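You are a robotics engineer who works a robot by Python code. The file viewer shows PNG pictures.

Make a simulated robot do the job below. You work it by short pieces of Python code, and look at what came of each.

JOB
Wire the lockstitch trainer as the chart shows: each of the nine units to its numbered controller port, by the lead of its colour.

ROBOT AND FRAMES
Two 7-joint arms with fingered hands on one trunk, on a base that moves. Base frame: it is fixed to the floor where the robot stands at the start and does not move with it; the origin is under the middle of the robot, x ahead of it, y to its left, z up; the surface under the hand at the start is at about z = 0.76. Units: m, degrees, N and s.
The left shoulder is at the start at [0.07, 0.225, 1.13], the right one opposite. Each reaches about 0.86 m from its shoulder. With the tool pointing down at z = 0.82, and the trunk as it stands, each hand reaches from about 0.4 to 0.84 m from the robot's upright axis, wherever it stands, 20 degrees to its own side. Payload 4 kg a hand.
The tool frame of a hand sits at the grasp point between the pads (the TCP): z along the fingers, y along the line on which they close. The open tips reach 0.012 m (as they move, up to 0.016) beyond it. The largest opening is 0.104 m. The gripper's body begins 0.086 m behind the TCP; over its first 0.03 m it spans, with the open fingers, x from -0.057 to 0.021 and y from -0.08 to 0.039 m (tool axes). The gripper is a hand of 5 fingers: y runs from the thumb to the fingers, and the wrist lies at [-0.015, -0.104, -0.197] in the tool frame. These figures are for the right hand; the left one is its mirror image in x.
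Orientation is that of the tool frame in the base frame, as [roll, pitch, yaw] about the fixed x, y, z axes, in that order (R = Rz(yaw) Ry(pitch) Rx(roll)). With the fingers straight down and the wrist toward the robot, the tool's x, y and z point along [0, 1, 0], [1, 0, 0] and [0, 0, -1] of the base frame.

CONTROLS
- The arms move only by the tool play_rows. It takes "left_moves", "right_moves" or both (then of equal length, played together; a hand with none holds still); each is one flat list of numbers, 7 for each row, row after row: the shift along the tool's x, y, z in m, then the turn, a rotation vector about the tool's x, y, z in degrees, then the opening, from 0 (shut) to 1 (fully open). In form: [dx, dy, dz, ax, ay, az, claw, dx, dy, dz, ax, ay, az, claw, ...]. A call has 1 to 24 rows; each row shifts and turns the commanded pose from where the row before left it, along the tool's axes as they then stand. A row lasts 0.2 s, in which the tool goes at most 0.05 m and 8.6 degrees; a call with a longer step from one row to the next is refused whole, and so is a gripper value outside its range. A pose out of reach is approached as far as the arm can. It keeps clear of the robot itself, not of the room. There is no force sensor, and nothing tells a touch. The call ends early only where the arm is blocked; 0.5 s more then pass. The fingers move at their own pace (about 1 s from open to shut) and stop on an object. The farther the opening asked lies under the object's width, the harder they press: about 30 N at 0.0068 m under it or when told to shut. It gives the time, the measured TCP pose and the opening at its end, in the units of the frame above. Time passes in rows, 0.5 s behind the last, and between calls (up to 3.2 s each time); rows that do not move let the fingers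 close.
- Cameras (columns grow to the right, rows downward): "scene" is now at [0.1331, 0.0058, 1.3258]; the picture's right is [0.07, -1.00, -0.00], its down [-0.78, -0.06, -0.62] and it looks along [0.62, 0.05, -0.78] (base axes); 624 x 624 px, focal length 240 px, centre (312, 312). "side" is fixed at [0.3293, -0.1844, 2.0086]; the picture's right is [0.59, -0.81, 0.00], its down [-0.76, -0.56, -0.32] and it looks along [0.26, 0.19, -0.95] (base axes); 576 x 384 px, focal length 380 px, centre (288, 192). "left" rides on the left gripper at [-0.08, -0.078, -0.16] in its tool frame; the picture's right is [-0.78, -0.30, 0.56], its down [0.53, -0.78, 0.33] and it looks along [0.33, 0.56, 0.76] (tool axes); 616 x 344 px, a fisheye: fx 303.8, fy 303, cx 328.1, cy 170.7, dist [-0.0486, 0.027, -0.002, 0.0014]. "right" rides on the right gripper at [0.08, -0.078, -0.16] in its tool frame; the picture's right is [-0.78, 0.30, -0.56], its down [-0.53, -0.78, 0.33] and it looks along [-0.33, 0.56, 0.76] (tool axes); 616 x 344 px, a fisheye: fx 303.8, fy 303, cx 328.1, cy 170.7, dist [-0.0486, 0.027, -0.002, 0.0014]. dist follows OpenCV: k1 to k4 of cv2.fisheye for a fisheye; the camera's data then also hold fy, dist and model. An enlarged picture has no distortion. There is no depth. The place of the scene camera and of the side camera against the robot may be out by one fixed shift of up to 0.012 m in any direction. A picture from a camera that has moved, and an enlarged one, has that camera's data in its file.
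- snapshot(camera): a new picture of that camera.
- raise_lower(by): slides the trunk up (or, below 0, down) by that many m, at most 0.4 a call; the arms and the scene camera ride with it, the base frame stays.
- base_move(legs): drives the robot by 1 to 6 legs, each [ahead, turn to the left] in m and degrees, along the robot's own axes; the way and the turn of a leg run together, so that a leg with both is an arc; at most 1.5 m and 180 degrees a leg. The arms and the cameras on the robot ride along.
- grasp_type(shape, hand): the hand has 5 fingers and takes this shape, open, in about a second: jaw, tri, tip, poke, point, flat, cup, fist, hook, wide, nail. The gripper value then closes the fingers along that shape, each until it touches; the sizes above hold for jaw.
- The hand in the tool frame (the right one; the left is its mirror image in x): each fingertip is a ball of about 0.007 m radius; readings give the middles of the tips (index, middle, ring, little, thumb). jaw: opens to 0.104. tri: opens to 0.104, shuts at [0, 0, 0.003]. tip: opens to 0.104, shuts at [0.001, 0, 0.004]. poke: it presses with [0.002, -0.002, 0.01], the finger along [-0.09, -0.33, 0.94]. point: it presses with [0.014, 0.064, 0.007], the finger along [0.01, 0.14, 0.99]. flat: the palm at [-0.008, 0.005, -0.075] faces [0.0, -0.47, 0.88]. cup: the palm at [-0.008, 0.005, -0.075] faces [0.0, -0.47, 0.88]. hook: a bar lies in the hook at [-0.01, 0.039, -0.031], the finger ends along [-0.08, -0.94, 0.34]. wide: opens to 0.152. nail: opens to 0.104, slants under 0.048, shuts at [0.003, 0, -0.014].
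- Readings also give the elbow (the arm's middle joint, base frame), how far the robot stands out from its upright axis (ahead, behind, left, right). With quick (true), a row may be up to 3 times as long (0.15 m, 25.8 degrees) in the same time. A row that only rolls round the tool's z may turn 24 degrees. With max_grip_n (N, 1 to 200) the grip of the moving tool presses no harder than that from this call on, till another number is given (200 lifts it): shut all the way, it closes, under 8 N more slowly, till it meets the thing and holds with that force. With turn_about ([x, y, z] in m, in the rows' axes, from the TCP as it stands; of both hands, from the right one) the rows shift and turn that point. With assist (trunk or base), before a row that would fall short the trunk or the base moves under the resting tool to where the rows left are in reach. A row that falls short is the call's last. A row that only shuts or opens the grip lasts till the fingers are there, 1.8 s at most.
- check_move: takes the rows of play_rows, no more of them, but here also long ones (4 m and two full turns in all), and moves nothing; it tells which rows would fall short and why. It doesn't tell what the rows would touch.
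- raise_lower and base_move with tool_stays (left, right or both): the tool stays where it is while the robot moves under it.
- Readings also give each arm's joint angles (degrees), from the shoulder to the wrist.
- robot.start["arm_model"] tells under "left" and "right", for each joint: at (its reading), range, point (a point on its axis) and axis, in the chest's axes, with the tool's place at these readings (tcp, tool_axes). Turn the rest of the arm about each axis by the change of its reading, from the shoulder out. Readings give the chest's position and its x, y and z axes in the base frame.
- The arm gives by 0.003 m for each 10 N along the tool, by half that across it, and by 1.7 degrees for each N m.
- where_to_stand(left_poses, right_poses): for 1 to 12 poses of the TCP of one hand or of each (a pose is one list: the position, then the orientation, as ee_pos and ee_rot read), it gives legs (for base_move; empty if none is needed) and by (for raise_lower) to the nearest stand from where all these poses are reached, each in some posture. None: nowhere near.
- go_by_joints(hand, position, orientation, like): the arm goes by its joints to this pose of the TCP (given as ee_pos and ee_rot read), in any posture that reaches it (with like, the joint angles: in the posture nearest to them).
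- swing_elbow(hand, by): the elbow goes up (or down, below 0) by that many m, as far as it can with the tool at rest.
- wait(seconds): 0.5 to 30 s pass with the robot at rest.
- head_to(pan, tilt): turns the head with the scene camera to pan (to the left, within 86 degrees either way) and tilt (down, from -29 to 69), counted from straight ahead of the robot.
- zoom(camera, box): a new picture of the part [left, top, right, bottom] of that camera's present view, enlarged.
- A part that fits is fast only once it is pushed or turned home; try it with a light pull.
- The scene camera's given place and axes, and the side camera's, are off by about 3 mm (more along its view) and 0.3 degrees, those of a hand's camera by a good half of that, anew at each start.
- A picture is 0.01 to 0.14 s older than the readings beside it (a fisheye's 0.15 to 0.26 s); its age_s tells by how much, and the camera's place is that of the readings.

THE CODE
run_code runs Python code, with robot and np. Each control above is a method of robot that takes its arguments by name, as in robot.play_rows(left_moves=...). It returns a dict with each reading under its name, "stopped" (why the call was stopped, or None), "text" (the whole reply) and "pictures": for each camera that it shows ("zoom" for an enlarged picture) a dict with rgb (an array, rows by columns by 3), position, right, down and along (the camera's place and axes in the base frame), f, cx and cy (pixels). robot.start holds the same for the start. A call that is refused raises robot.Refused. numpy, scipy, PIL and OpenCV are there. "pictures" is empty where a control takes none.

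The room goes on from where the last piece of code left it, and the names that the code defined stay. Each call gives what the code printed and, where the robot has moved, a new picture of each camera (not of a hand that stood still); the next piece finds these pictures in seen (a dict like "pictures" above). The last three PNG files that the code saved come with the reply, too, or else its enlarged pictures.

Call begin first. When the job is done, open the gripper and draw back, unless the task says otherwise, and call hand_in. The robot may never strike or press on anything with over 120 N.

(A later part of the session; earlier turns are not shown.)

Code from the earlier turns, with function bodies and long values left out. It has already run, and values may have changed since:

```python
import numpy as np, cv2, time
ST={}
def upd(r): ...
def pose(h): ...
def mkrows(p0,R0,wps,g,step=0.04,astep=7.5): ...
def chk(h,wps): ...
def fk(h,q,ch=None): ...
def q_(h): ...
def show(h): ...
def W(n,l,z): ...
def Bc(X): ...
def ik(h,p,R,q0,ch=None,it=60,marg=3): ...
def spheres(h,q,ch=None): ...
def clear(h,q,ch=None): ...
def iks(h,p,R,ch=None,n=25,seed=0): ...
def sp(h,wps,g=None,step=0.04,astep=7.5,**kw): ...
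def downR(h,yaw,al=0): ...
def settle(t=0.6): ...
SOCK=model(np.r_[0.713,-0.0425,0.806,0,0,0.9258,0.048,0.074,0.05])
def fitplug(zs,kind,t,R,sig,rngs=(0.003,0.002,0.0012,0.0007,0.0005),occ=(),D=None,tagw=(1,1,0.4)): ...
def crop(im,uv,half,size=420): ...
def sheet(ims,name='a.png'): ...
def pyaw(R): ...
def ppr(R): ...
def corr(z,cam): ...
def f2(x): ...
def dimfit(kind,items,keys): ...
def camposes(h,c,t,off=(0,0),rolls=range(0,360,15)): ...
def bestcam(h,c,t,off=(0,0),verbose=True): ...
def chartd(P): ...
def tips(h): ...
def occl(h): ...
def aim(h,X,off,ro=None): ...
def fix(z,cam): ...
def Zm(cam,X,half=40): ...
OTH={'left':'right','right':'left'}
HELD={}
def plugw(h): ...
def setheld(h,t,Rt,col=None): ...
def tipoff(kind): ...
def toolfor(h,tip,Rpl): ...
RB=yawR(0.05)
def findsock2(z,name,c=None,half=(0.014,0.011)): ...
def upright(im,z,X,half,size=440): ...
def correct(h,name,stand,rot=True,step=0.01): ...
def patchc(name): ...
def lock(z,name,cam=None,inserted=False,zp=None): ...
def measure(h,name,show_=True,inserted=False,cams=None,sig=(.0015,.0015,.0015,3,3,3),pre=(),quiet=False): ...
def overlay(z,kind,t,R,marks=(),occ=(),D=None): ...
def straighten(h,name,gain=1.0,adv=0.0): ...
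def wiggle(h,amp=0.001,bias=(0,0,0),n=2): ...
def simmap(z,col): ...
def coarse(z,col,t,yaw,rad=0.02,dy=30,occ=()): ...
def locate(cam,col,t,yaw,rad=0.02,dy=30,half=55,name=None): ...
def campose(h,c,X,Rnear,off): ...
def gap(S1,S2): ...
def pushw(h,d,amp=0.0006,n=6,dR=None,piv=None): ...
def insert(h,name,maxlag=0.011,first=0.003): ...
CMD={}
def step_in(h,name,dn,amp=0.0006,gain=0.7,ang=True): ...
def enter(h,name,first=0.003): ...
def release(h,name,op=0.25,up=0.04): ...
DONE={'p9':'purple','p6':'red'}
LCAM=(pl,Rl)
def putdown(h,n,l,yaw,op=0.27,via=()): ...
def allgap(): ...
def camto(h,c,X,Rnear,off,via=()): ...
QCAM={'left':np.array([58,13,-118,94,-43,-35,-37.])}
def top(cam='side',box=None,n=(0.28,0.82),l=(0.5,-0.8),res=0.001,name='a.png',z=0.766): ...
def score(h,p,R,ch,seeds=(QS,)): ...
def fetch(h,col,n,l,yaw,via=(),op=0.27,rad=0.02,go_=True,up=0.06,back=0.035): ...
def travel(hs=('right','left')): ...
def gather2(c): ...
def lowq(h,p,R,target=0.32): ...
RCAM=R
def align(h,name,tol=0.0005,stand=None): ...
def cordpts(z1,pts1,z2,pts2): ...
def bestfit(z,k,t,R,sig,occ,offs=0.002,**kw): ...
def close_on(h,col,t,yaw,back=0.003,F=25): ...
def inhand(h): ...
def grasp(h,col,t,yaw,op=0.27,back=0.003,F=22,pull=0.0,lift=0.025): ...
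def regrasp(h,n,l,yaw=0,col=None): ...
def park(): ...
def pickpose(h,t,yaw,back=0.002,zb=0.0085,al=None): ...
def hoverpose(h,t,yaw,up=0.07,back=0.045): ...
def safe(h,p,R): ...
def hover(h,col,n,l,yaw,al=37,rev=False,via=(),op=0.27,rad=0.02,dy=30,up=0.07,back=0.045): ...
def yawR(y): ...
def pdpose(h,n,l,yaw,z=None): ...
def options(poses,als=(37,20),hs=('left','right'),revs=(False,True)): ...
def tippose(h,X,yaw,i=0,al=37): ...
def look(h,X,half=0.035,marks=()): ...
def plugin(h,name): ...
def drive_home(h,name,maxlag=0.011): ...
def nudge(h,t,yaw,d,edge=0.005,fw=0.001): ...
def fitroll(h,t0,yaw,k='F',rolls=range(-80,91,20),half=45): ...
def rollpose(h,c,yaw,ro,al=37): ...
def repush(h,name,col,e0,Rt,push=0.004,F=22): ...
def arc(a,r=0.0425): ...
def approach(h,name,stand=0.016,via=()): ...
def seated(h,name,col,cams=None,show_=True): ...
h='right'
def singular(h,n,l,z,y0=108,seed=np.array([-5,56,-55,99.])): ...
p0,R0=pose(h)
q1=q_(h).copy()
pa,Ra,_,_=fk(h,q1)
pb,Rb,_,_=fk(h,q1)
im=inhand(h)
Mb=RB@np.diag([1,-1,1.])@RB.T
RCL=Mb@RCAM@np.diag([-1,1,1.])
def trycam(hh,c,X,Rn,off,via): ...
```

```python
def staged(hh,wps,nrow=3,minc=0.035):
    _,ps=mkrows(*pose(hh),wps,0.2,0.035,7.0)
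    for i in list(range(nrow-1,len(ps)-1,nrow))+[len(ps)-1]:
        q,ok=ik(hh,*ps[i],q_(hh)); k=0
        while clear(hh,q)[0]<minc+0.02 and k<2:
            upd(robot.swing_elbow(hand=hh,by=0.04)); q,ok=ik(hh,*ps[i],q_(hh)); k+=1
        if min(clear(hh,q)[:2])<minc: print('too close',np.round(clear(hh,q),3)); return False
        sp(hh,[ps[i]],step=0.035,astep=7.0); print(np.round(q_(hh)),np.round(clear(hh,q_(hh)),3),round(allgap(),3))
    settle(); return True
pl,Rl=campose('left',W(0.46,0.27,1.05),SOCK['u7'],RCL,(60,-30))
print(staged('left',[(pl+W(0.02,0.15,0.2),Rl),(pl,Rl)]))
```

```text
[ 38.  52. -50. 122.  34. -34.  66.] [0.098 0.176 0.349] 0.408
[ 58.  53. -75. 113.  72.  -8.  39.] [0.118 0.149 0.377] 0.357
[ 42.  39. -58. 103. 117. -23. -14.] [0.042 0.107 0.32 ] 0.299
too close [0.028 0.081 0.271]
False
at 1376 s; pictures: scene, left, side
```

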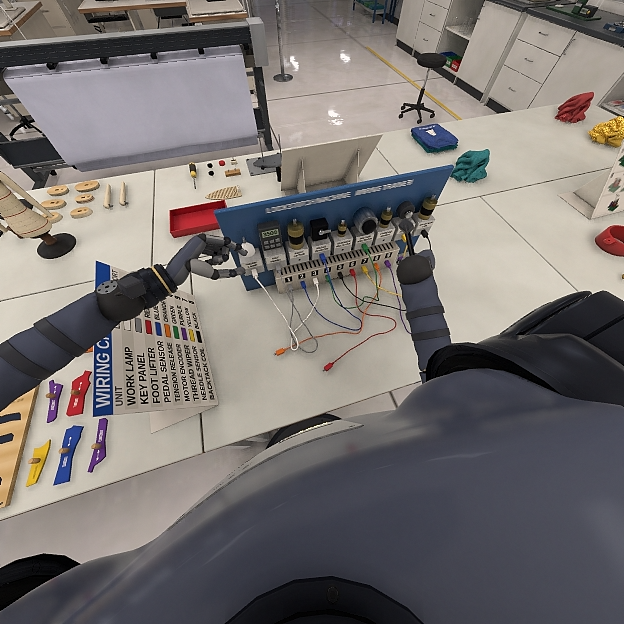

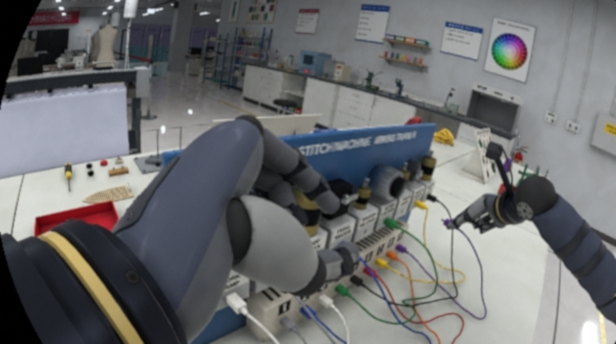

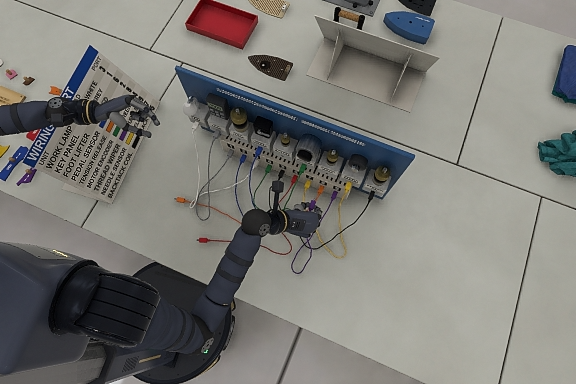

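```python
show('left'); print(np.round(Bc(pose('left')[0]),3),np.round(clear('left',q_('left')),3),np.round(Bc(fk('left',q_('left'))[2][[3,4,5]]),3))
for c,via in [((0.44,0.24,1.06),[W(0,0.1,0.2),W(0,0.0,0.17)]),((0.42,0.20,1.06),[W(0,0.1,0.2),W(0,0.0,0.17)]),((0.40,0.20,1.06),[W(0,0.1,0.2),W(0,0.0,0.17)])]:
    trycam('left',c,SOCK['u7'],RCL,(60,-30),via)
    pl,Rl=campose('left',W(*c),SOCK['u7'],RCL,(60,-30))
    for q in iks('left',pl,Rl,n=14): print('   ',np.round(q).astype(int),np.round(clear('left',q),3),np.round(Bc(fk('left',q)[2][3]),2))
```

```text
left pos [0.4986, 0.3867, 1.1234] rot [136.2, 48.1, 45.5] w 0.0224 q [58.7, 43.7, -80.8, 103.2, 159.3, -12.9, -47.2] elb [0.14, 0.7557, 1.2056] chest [0.0274, 0.2421, 1.335]
[0.573 0.264 1.123] [0.086 0.108 0.346] [[0.306 0.703 1.207]
 [0.381 0.638 1.186]
 [0.512 0.475 1.159]]
(0.44, 0.24, 1.06) tcp [0.544 0.112 0.954] True [ 31.  16. -71.  83. 133.  -7. -53.] minclear [0.024 0.106 0.18 ] gap 0.191 every row is in reach left fingertips at the last pose, as now bent (base frame): [[0.522, 0.228, 0.959], [0.4
    [  49   18  -97   83 -103  -15 -158] [0.035 0.106 0.18 ] [0.35 0.58 1.12]
    [ 42  18 -87  83  57   9  36] [0.025 0.106 0.18 ] [0.32 0.57 1.1 ]
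    [  1 -20 -11  83  63 -56 -40] [0.198 0.106 0.18 ] [0.16 0.35 1.03]
    [  51   17 -100   83  -99  -17 -159] [0.04  0.106 0.18 ] [0.35 0.57 1.13]
    [ 24  13 -61  83 106 -13 -33] [0.065 0.106 0.18 ] [0.25 0.54 1.04]
    [  2 -17 -14  83  65 -53 -38] [0.189 0.106 0.18 ] [0.16 0.37 1.02]
    [  37   17  -80   83 -159   -6 -114] [0.028 0.106 0.18 ] [0.3  0.57 1.08]
    [  3 -13 -19  83  69 -49 -36] [0.174 0.106 0.176] [0.17 0.39 1.02]
    [  45   18  -92   83 -111  -12 -153] [0.027 0.106 0.18 ] [0.33 0.57 1.11]
    [ 45  18 -91  83  67  11  28] [0.027 0.106 0.18 ] [0.33 0.57 1.11]
    [  50   18  -99   83 -101  -16 -158] [0.038 0.106 0.18 ] [0.35 0.57 1.13]
    [  50   18  -99   83 -101  -16 -158] [0.038 0.106 0.18 ] [0.35 0.57 1.13]
(0.42, 0.2, 1.06) tcp [0.534 0.082 0.952] True [ 33.  13. -78.  85. 119.   5. -37.] minclear [0.03  0.12  0.181] gap 0.165 every row is in reach left fingertips at the last pose, as now bent (base frame): [[0.519, 0.198, 0.957], [0.4
    [  24   11  -66   85 -119    5 -169] [0.077 0.12  0.181] [0.25 0.52 1.04]
    [ -3 -20 -18  85  60 -46 -38] [0.222 0.12  0.181] [0.14 0.35 1.03]
    [  24   11  -66   85 -119    5 -169] [0.077 0.12  0.181] [0.25 0.52 1.04]
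    [ -1 -15 -23  85  63 -41 -34] [0.203 0.12  0.178] [0.15 0.37 1.02]
    [  27   12  -71   85 -159    3 -125] [0.063 0.12  0.181] [0.27 0.53 1.05]
    [  5  -5 -35  85  69 -30 -26] [0.164 0.12  0.173] [0.17 0.43 1.01]
    [  24   11  -66   85 -119    5 -169] [0.077 0.12  0.181] [0.25 0.52 1.04]
    [ 26  12 -69  85  39  -3  36] [0.067 0.12  0.181] [0.26 0.53 1.05]
    [  24   11  -66   85 -120    5 -168] [0.076 0.12  0.181] [0.25 0.52 1.04]
    [  24   11  -66   85 -120    5 -168] [0.076 0.12  0.181] [0.25 0.52 1.04]
(0.4, 0.2, 1.06) tcp [0.518 0.086 0.953] True [ 35.  16. -84.  89. 118.  13. -33.] minclear [0.026 0.127 0.182] gap 0.163 every row is in reach left fingertips at the last pose, as now bent (base frame): [[0.503, 0.198, 0.959], [0.4
    [  17   10  -59   89 -127    9 -169] [0.102 0.138 0.182] [0.22 0.51 1.02]
    [ -7 -20 -18  89  59 -45 -39] [0.228 0.138 0.182] [0.12 0.34 1.03]
    [  16   10  -59   89 -127    9 -169] [0.102 0.138 0.182] [0.22 0.51 1.02]
    [ -4 -14 -24  89  62 -39 -34] [0.212 0.138 0.178] [0.13 0.37 1.02]
    [  21   12  -66   89 -161    5 -129] [0.083 0.138 0.182] [0.24 0.53 1.03]
    [  3  -2 -39  89  67 -25 -21] [0.16  0.138 0.171] [0.16 0.44 1.01]
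    [  17   10  -59   89 -127    9 -169] [0.102 0.138 0.182] [0.22 0.51 1.02]
    [ 21  12 -65  89  28  -5  41] [0.087 0.138 0.182] [0.23 0.53 1.03]
    [ -6 -17 -21  89  61 -42 -37] [0.221 0.138 0.181] [0.12 0.36 1.02]
    [  17   10  -59   89 -127    8 -169] [0.102 0.138 0.182] [0.22 0.52 1.02]
at 1376 s; pictures: scene, side
```

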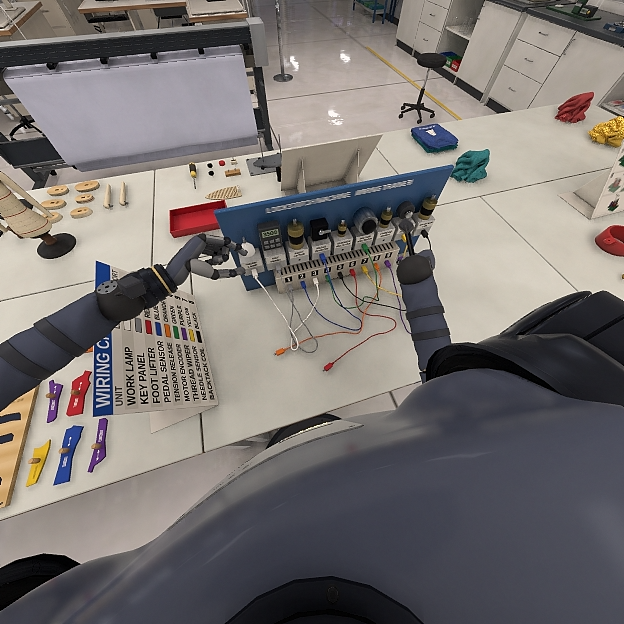

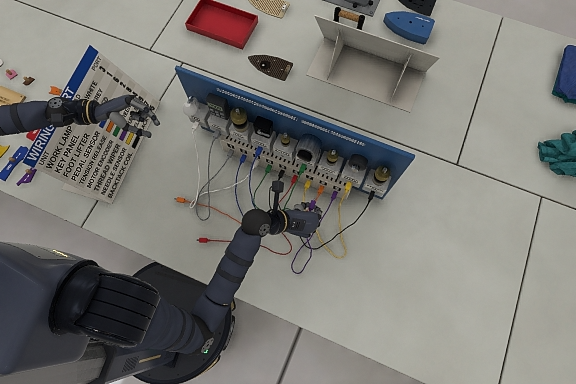

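```python
hl='left'; p,R=pose(hl)
for tg in [W(0.52,0.22,1.13),W(0.47,0.17,1.13),W(0.43,0.14,1.12)]:
    q,ok=ik(hl,tg,R,q_(hl)); c_=clear(hl,q); print('pred',np.round(q),np.round(c_,3))
    if c_[0]<0.04: break
    sp(hl,[(tg,R)],step=0.025); print(np.round(q_(hl)),np.round(clear(hl,q_(hl)),3),round(allgap(),3),np.round(Bc(ST['left_elbow']),2))
```

```text
pred [ 60.  43. -86. 115. 158.  -0. -46.] [0.089 0.151 0.352]
[ 60.  43. -86. 115. 156.   0. -44.] [0.089 0.152 0.353] 0.245 [0.31 0.7  1.21]
pred [ 61.  38. -93. 122. 155.  14. -46.] [0.09  0.196 0.352]
[ 65.  38. -97. 122. 145.  16. -34.] [0.1   0.195 0.353] 0.185 [0.34 0.68 1.22]
pred [  64.   33. -102.  126.  145.   26.  -37.] [0.096 0.23  0.342]
[  65.   33. -103.  127.  146.   26.  -38.] [0.096 0.229 0.343] 0.154 [0.36 0.66 1.2 ]
at 1379 s; pictures: scene, left, side
```

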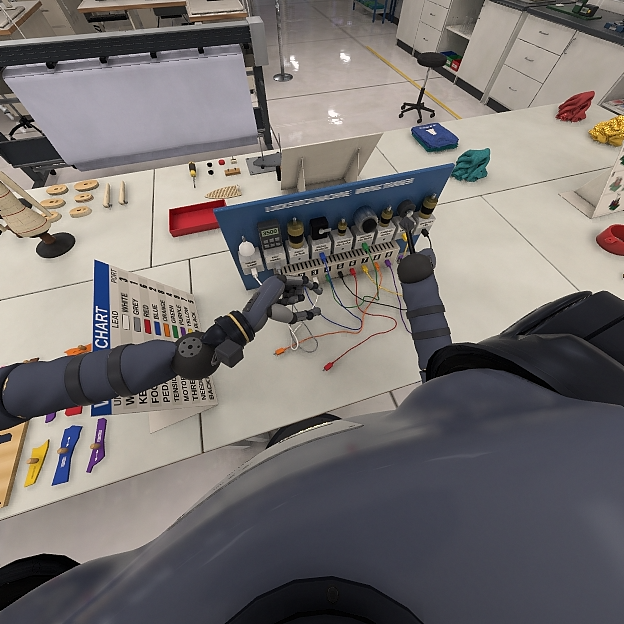

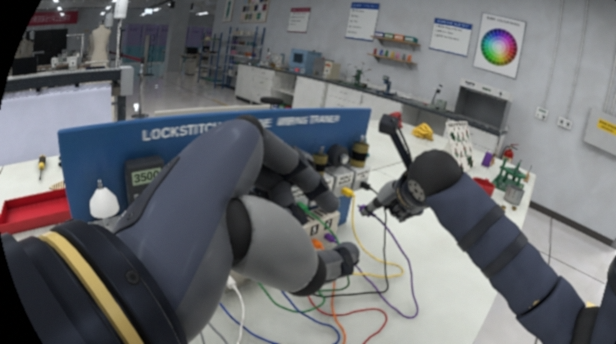

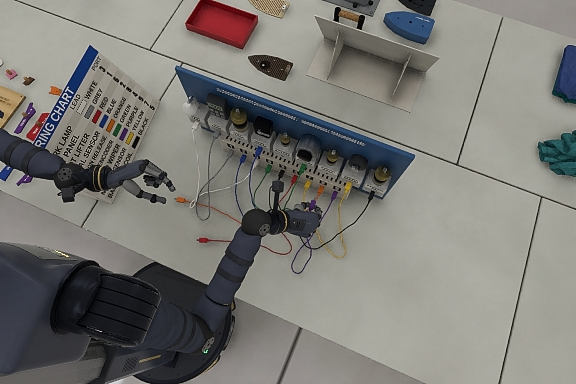

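```python
upd(robot.swing_elbow(hand=hl,by=0.07)); print(np.round(q_(hl)),np.round(clear(hl,q_(hl)),3),np.round(Bc(ST['left_elbow']),2))
trycam('left',(0.43,0.25,1.05),SOCK['u7'],RCL,(60,-30),[])
pl,Rl=campose('left',W(0.43,0.25,1.05),SOCK['u7'],RCL,(60,-30))
print(staged('left',[(pl,Rl)],nrow=1,minc=0.045))
```

```text
[  80.   28. -118.  126.  134.   36.  -16.] [0.145 0.229 0.343] [0.39 0.64 1.27]
(0.43, 0.25, 1.05) tcp [0.536 0.121 0.948] True [  58.   16. -113.   83.   90.   29.   20.] minclear [0.065 0.114 0.171] gap 0.198 every row is in reach left fingertips at the last pose, as now bent (base frame): [[0.512, 0.234, 0.955], [0.4
[  75.   27. -117.  120.  128.   33.  -12.] [0.124 0.204 0.316] 0.151
[  71.   26. -116.  114.  122.   31.   -9.] [0.104 0.185 0.288] 0.153
[  68.   24. -115.  108.  116.   30.   -4.] [0.089 0.165 0.256] 0.157
[  63.   22. -113.  100.  106.   28.    4.] [0.072 0.146 0.226] 0.168
[  61.   19. -114.   93.  100.   28.   10.] [0.071 0.133 0.203] 0.181
[  59.   16. -115.   84.   91.   30.   21.] [0.067 0.115 0.169] 0.199
True
at 1386 s; pictures: scene, left, side
```

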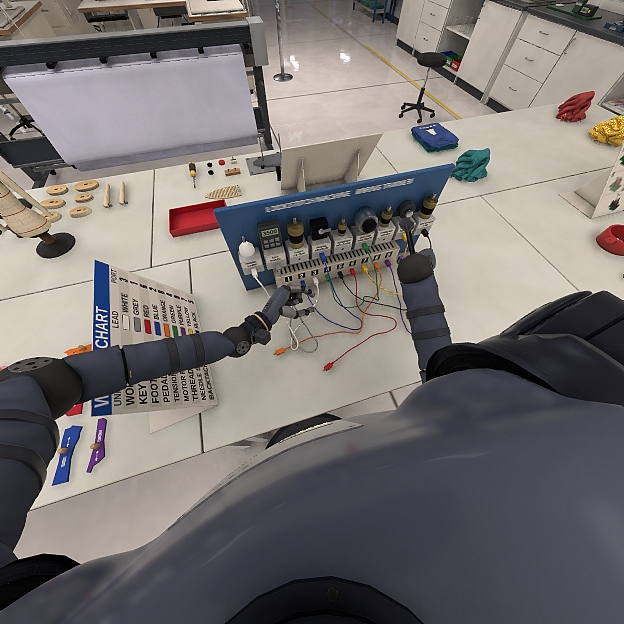

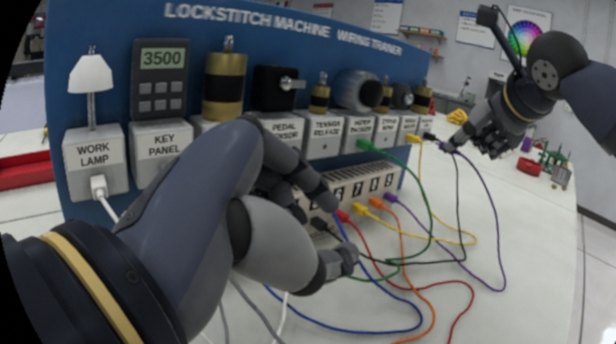

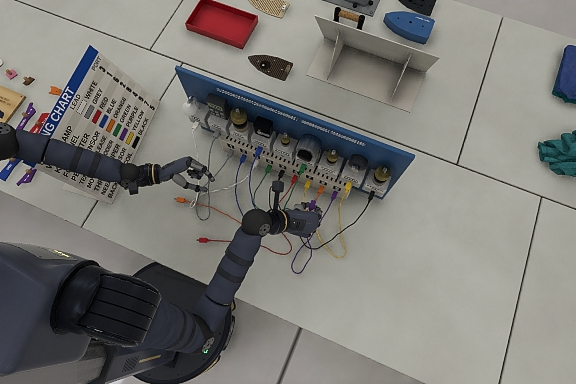

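```python
upd(robot.swing_elbow(hand=hl,by=0.04)); print(np.round(clear(hl,q_(hl)),3))
approach(h,'u7',0.016); print(np.round(clear(hl,q_(hl)),3),round(allgap(),3))
print(align(h,'u7',tol=0.0005))
```

```text
[0.113 0.113 0.172]
right pos [0.6923, -0.0372, 0.9309] rot [179.8, -36.6, 16.3] w 0.009 q [3.2, 14.5, 15.4, 99.4, -20.9, -69.1, 96.0] elb [0.2405, -0.0083, 1.0126] chest [0.0274, 0.2423, 1.3304]
[0.112 0.115 0.171] 0.176
u7 tip(n,l,z)mm [-17.6   0.4   2. ] ypr [2.2 2.1 1.8] inl [(41, 51), (44, 52)] lock [0.94, 0.95] inhand [ 3.5 -2.3  7.7]
u7 tip(n,l,z)mm [-6.23  0.44 -0.09] ypr [0.8 0.3 2.2] inl [(45, 52), (34, 48)] lock [0.88, 0.96] inhand [ 3.4 -2.   8.3]
True
at 1391 s; pictures: scene, right, side, a.png
```

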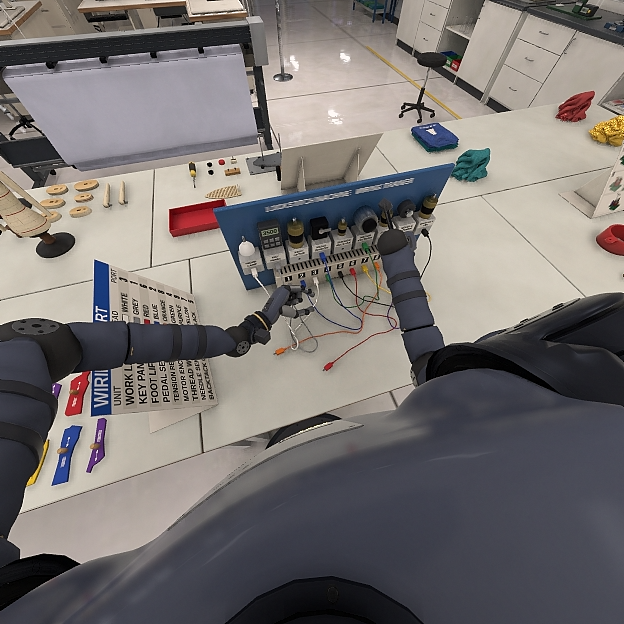

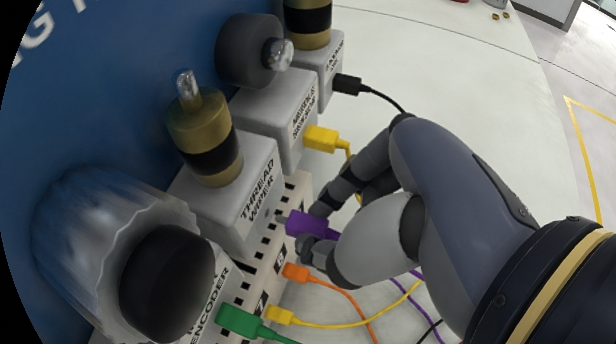

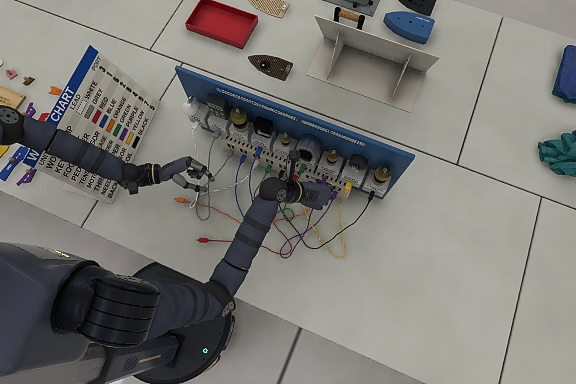

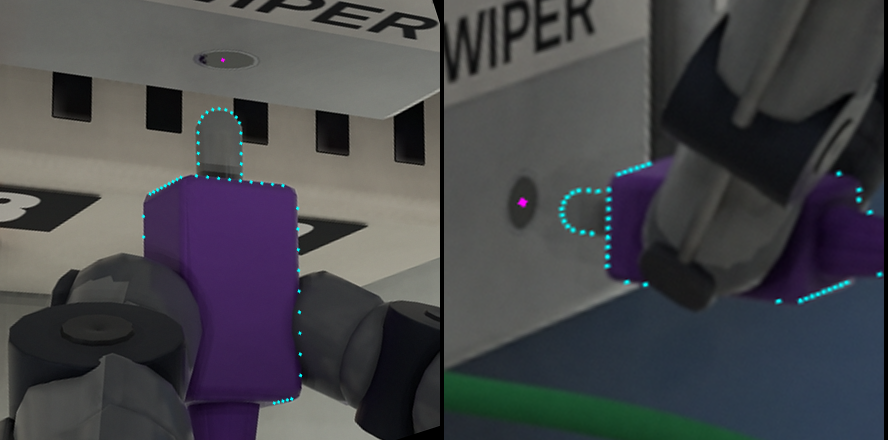

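```python
HELD[h]['e'][1]+=0.0003
e=enter(h,'u7',first=0.003)
if e[0]>0.0009:
    print(drive_home(h,'u7'))
else: sheet(HELD[h]['ims'])
```

```text
u7 tip(n,l,z)mm [ 1.88 -0.94 -0.1 ] ypr [ 2.1 -0.1  1.4] inl [(37, 51), (34, 51)] lock [0.87, 0.99] inhand [ 3.  -2.2  8.1]
u7 tip(n,l,z)mm [ 4.51 -1.1  -0.29] ypr [ 3.1 -0.2 -1.3] inl [(36, 53), (35, 50)] lock [0.8, 0.97] inhand [ 2.1 -1.6  7.4]
   cmd 8.0 lag 3.5 [0.0265, 0.241, 1.3306]
NOLOCK left 0.7424107193946838
u7 tip(n,l,z)mm [ 9.45 -1.65 -1.99] ypr [-1.9 -1.5 -0.6] inl [(32, 49), (16, 50)] lock [0.83, 0.74] inhand [ 2.  -0.7  9.1]
   cmd 13.0 lag 3.6 [0.0255, 0.2431, 1.3301]
True
at 1397 s; pictures: scene, right, side, a.png
```

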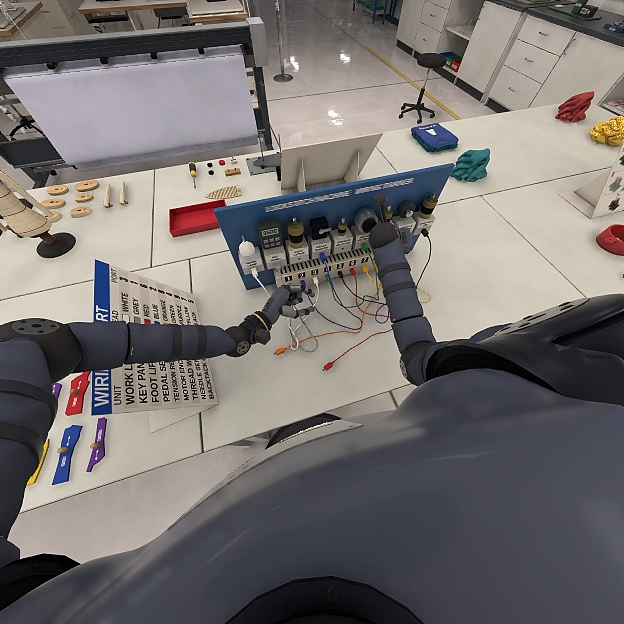

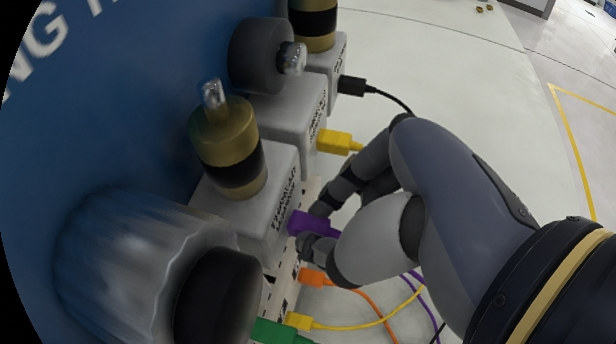

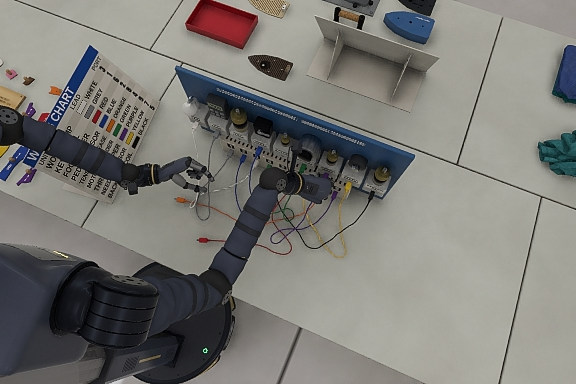

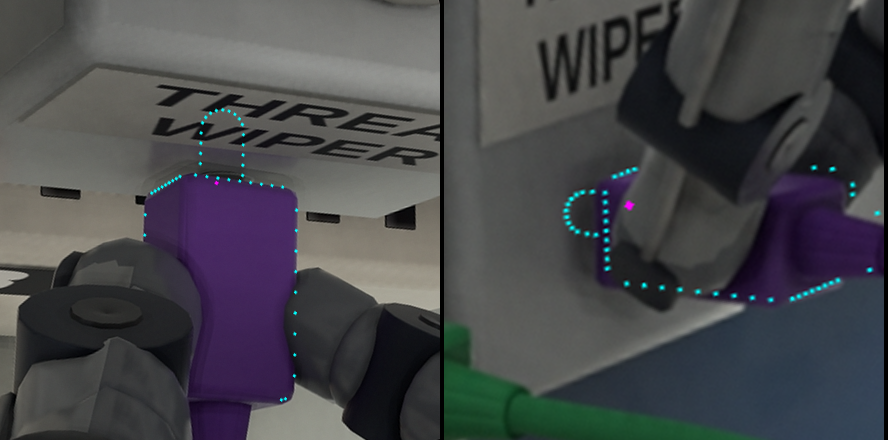

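```python
pushw(h,[0.004,0,0],0.0006,n=4); CMD[h]+=0.004
e,Rt=measure(h,'u7',inserted=True)
```

```text
NOLOCK left 0.6832101941108704
u7 tip(n,l,z)mm [10.75 -2.24 -2.1 ] ypr [-1.9 -0.8 -1. ] inl [(25, 48), (15, 50)] lock [0.75, 0.68] inhand [ 1.7 -0.8  8.6]
at 1399 s; pictures: scene, side, a.png
```

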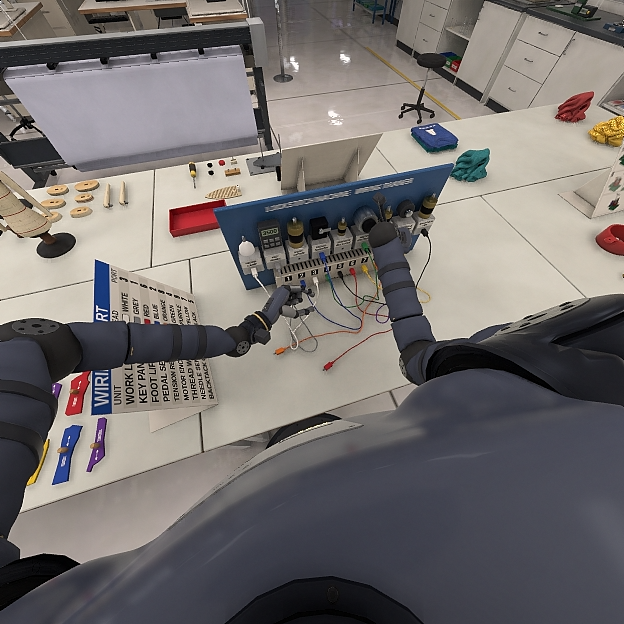

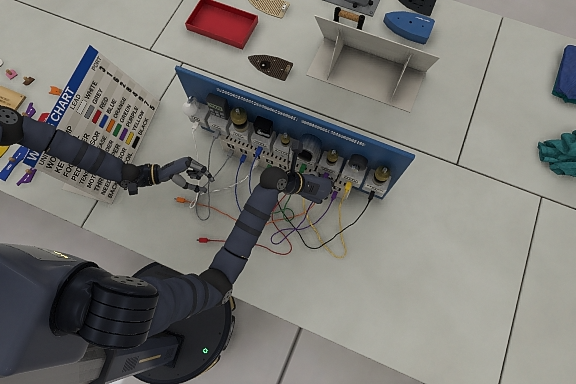

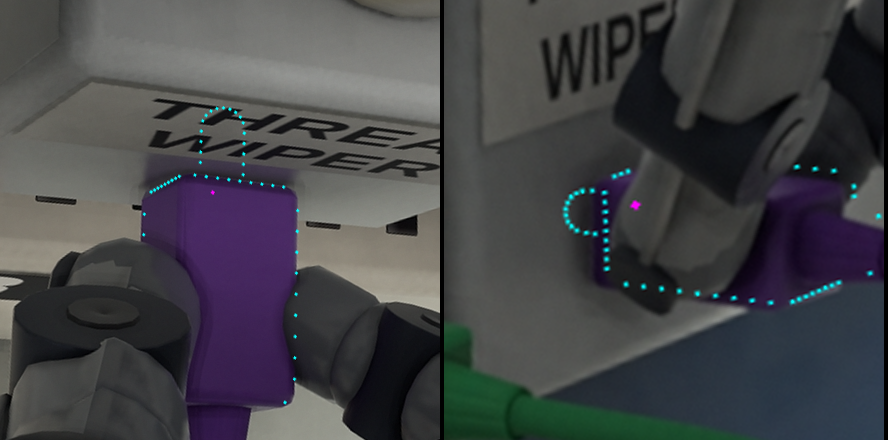

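```python
e,ims=release(h,'u7')
if abs(e[0])<0.0007: DONE['u7']='purple'
print(np.round(clear(hl,q_(hl)),3))
```

```text
spring [ 3.3  1.3 -0.5]
SEATED? u7 purple front(n,l,z)mm [-0.02 -0.17  0.26] [-1.3  0.1  1.8] [(54, 71), (46, 63)] [0.98, 0.98]
[0.111 0.116 0.171]
at 1404 s; pictures: scene, right, side, a.png
```

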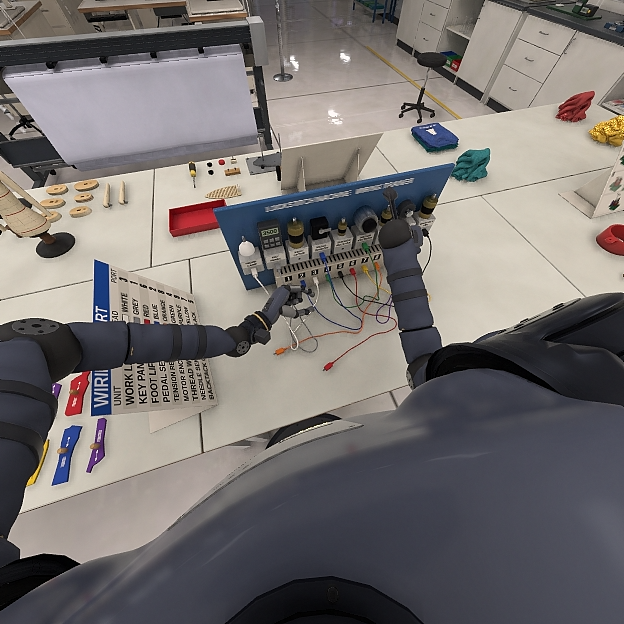

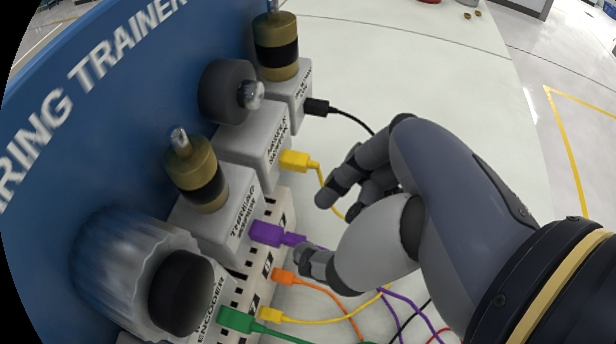

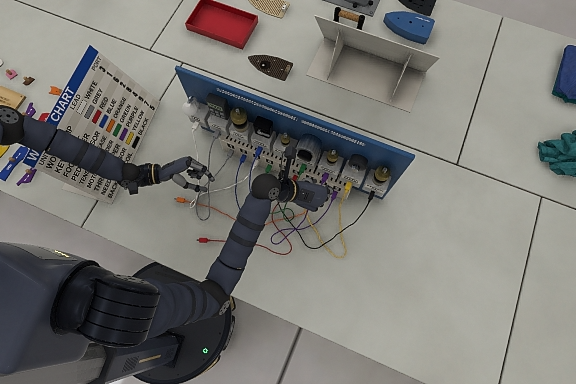

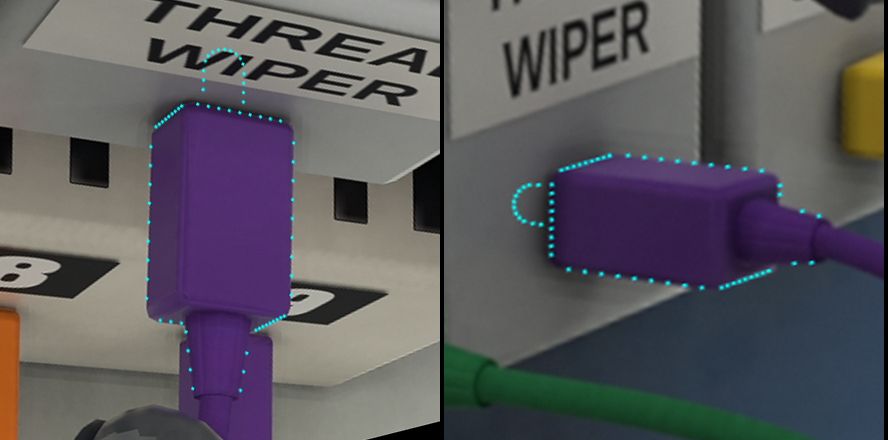

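```python
sp(h,[(W(0.56,-0.19,0.98),downR(h,5,37))])
LLOW=pose(hl); LUP=(W(0.55,0.25,1.19),LLOW[1])
print(staged(hl,[(W(0.52,0.15,1.08),LLOW[1]),LUP],nrow=2,minc=0.045))
top('side',n=(0.28,0.76),l=(0.35,-0.45),res=0.0008,name='a.png');
```

```text
[  73.   19. -122.   99.  109.   34.   10.] [0.108 0.122 0.239] 0.204
[  82.   24. -121.  110.  121.   33.    3.] [0.143 0.136 0.307] 0.195
[  88.   32. -120.  115.  118.   27.    9.] [0.165 0.144 0.35 ] 0.232
[  90.   41. -115.  117.  110.   18.   19.] [0.18  0.16  0.393] 0.277
[  91.   45. -111.  117.  104.   13.   25.] [0.186 0.171 0.412] 0.301
True
at 1411 s; pictures: scene, right, left, side, a.png
```

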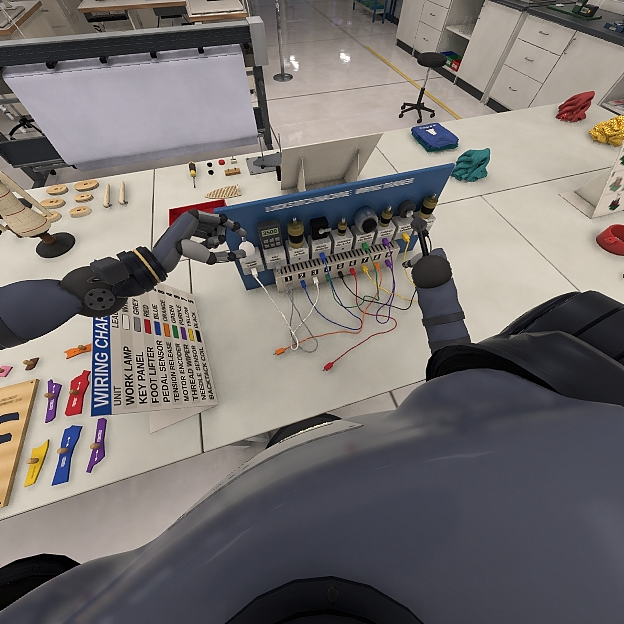

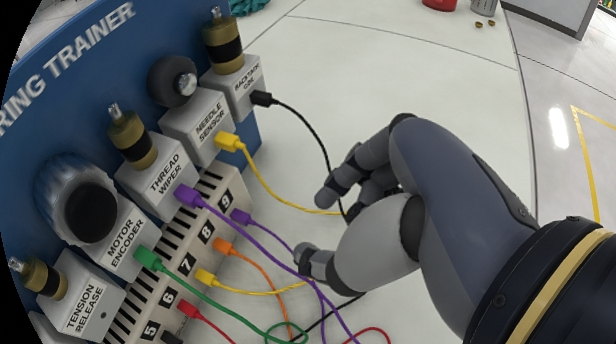

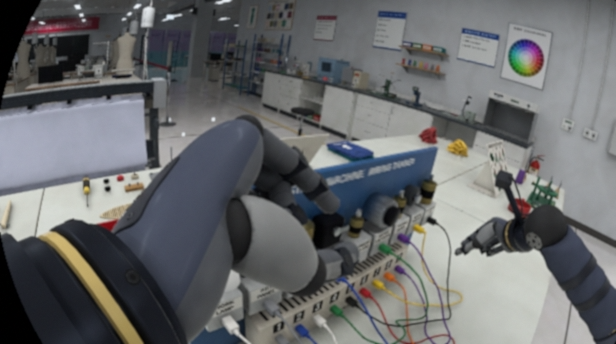

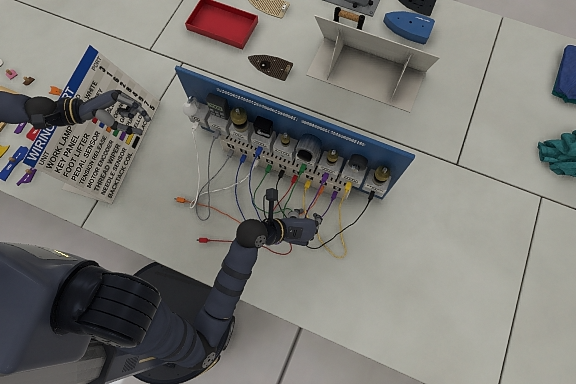

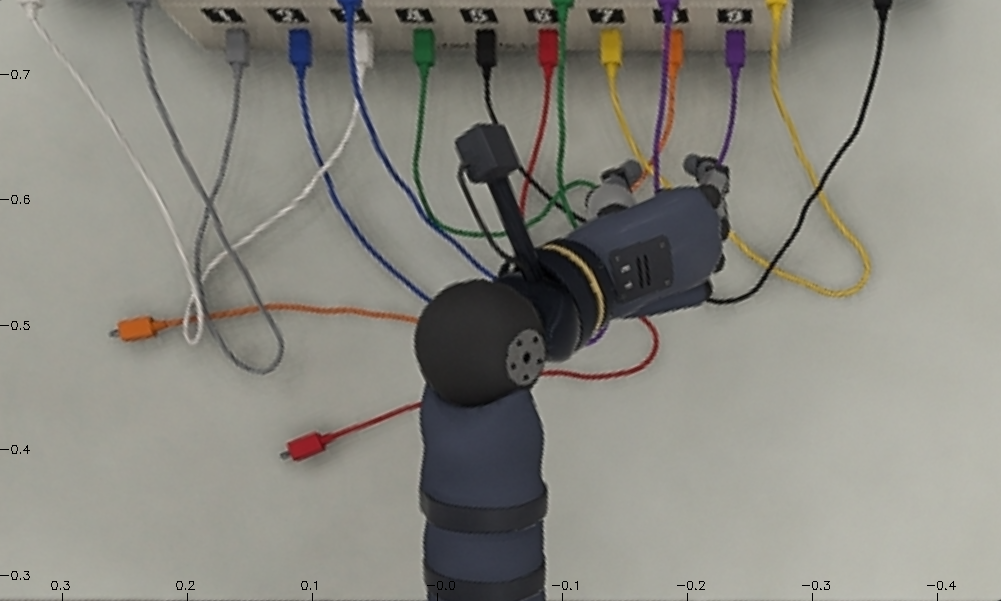

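```python
t,y,im,good=hover(h,'orange',0.494,0.238,97,al=37,rad=0.015,op=0.23,up=0.08,back=0.03,via=[(W(0.47,-0.05,0.94),downR(h,30,37)),(W(0.43,0.15,0.90),downR(h,80,37))]); print(good,y); show(h); print(round(allgap(),3))
```

```text
locate orange score 0.7 [0.4907 0.2414 0.7682] [100.1  -0.1  -0.3] [(53, 56)]
True 100.0544124983569
right pos [0.4421, 0.3115, 0.8524] rot [179.9, -37.2, 109.7] w 0.0229 q [-1.8, 37.2, -39.9, 108.8, 18.5, -32.2, 62.0] elb [0.2461, -0.1175, 1.0595] chest [0.0269, 0.2423, 1.3314]
0.159
at 1415 s; pictures: scene, right, side, a.png
```

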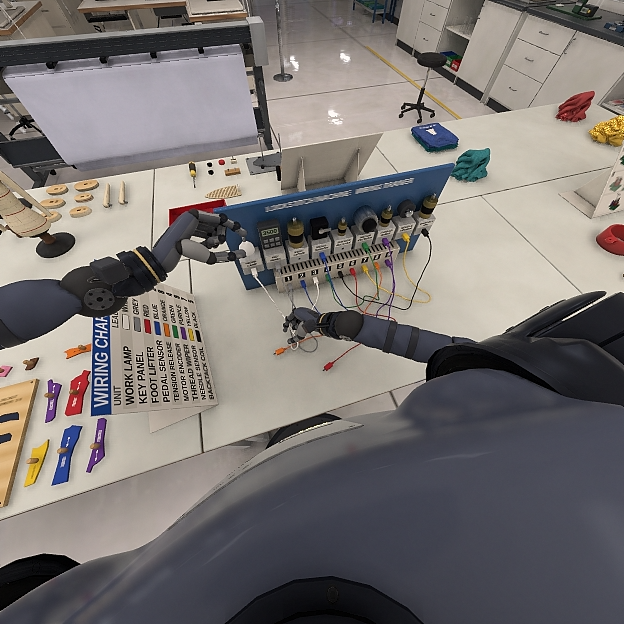

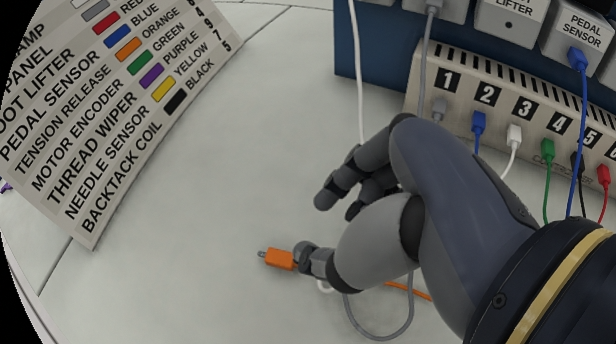

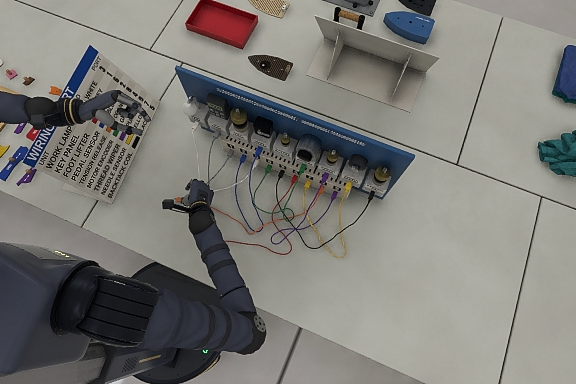

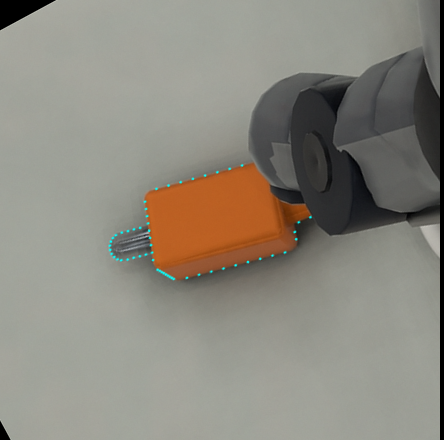

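```python
ok,im2=grasp(h,'orange',t,y,op=0.23,back=0.002,lift=0.012); print(ok); sheet([im2],'b.png')
assert ok
for ww in [pdpose(h,0.44,0.235,105,0.783),pdpose(h,0.385,0.215,112,0.79),pdpose(h,0.36,0.19,112,0.83)]:
    sp(h,[ww],step=0.015); print(np.round(q_(h)))
settle(); top('side',n=(0.28,0.76),l=(0.35,-0.45),res=0.0008,name='a.png');
```

```text
refit [0.9 0.4 0.1] [100.2   0.2   0.1] [(50, 53)]
 held w 0.0043 inhand [ 2.6 -1.5  5.5] [103.2   1.7  -0.2] [(39, 46)]
  w1 0.0053 [0.0011, 0.011, 0.0046] [0.0005, -0.0121, 0.0038]
False
Traceback (most recent call last):
  File "code232", line 2, in <module>
    assert ok
           ^^
AssertionError
at 1423 s; pictures: scene, right, side, b.png
```

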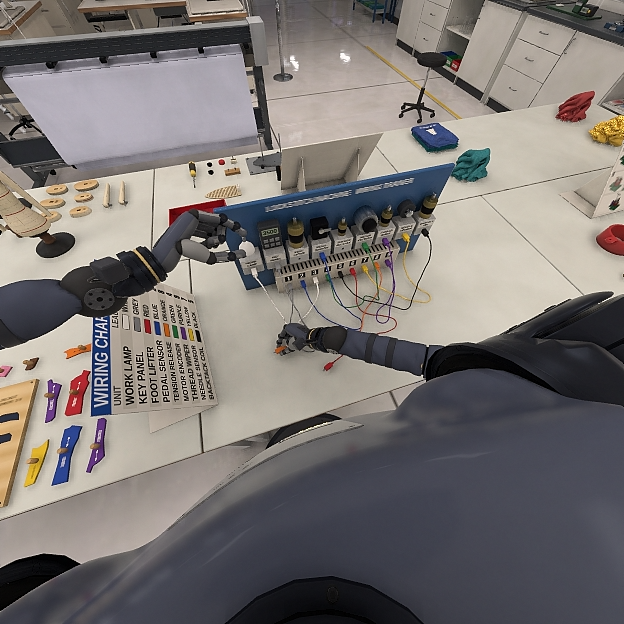

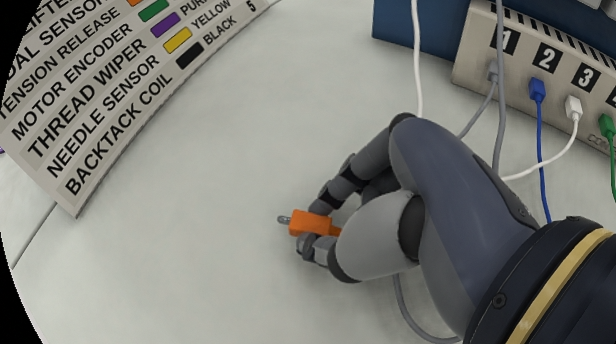

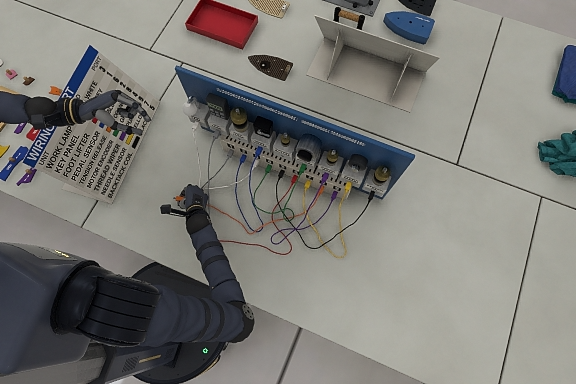

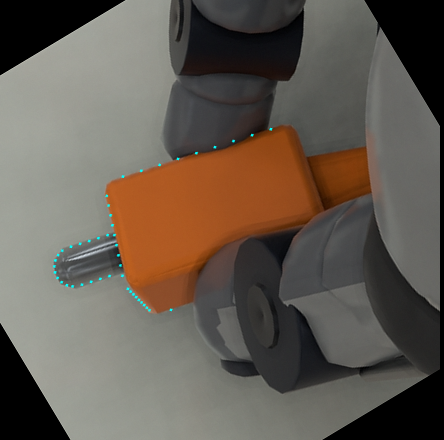

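```python
for ww in [pdpose(h,0.44,0.235,107,0.783),pdpose(h,0.385,0.215,112,0.79),pdpose(h,0.36,0.19,112,0.83)]:
    sp(h,[ww],step=0.015); print(np.round(q_(h)))
settle(); top('side',n=(0.28,0.76),l=(0.35,-0.45),res=0.0008,name='a.png');
```

```text
[ -4.  33. -46. 100.  15. -24.  55.]
[-10.  40. -48. 107.  14. -21.  55.]
[-17.  45. -43. 117.  13. -24.  57.]
at 1427 s; pictures: scene, right, side, a.png
```

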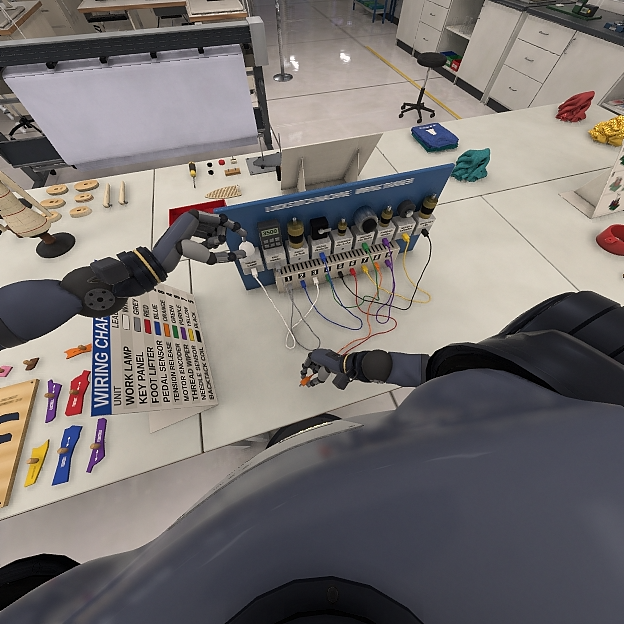

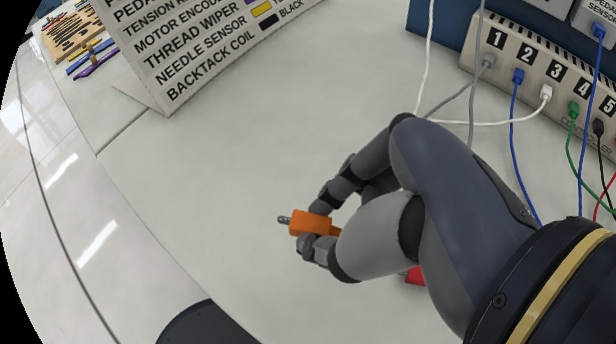

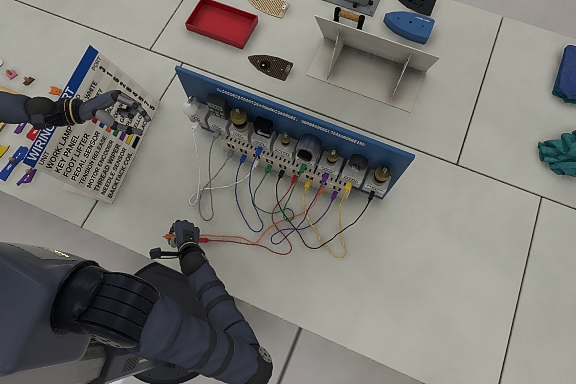

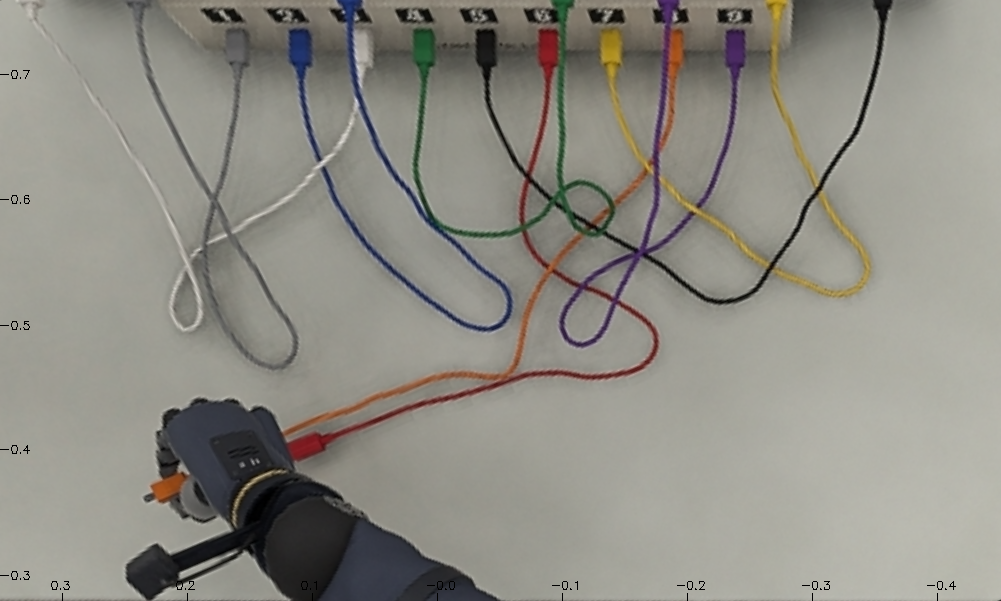

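```python
for ww in [pdpose(h,0.39,0.14,80,0.88),pdpose(h,0.45,0.05,45,0.92),pdpose(h,0.52,-0.03,10,0.95),pdpose(h,0.595,-0.0425,0,0.95)]:
    sp(h,[ww],step=0.025); print(np.round(q_(h)))
settle(); im=inhand(h); sheet([im],'b.png')
approach(h,'u5',0.016)
for c in [(0.42,0.33,1.05),(0.42,0.30,1.05),(0.40,0.36,1.06)]: trycam('left',c,SOCK['u5'],RCL,(60,-30),[])
```

```text
[-42.  26. -17. 131. -10. -36.  72.]
[-42.  11.  -7. 136. -25. -52.  89.]
[-20.  11.  -9. 132. -37. -87. 111.]
[ -2.  13. -11. 117. -35. -97. 116.]
 held w 0.0025 inhand [ 2.8 -1.7  5.6] [-0.2  1.7 -0.2] [(44, 49)]
right pos [0.6616, 0.1067, 0.9281] rot [-179.7, -33.3, 10.0] w 0.0025 q [10.4, 11.4, -10.1, 98.9, -32.8, -91.7, 116.3] elb [0.2695, 0.0267, 1.017] chest [0.0276, 0.2433, 1.3303]
(0.42, 0.33, 1.05) tcp [0.537 0.214 0.944] True [  64.   28. -121.   92.   93.   35.   19.] minclear [0.037 0.111 0.172] gap 0.132 every row is in reach left fingertips at the last pose, as now bent (base frame): [[0.494, 0.328, 0.95], [0.46
(0.42, 0.3, 1.05) tcp [0.542 0.191 0.942] True [  64.   24. -122.   92.  104.   37.   10.] minclear [0.052 0.11  0.172] gap 0.117 every row is in reach left fingertips at the last pose, as now bent (base frame): [[0.503, 0.306, 0.948], [0.4
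(0.4, 0.36, 1.06) tcp [0.517 0.244 0.954] True [  65.   34. -122.   98.   90.   35.   19.] minclear [0.033 0.125 0.182] gap 0.15 every row is in reach left fingertips at the last pose, as now bent (base frame): [[0.467, 0.351, 0.959], [0.4
at 1436 s; pictures: scene, right, side, b.png
```

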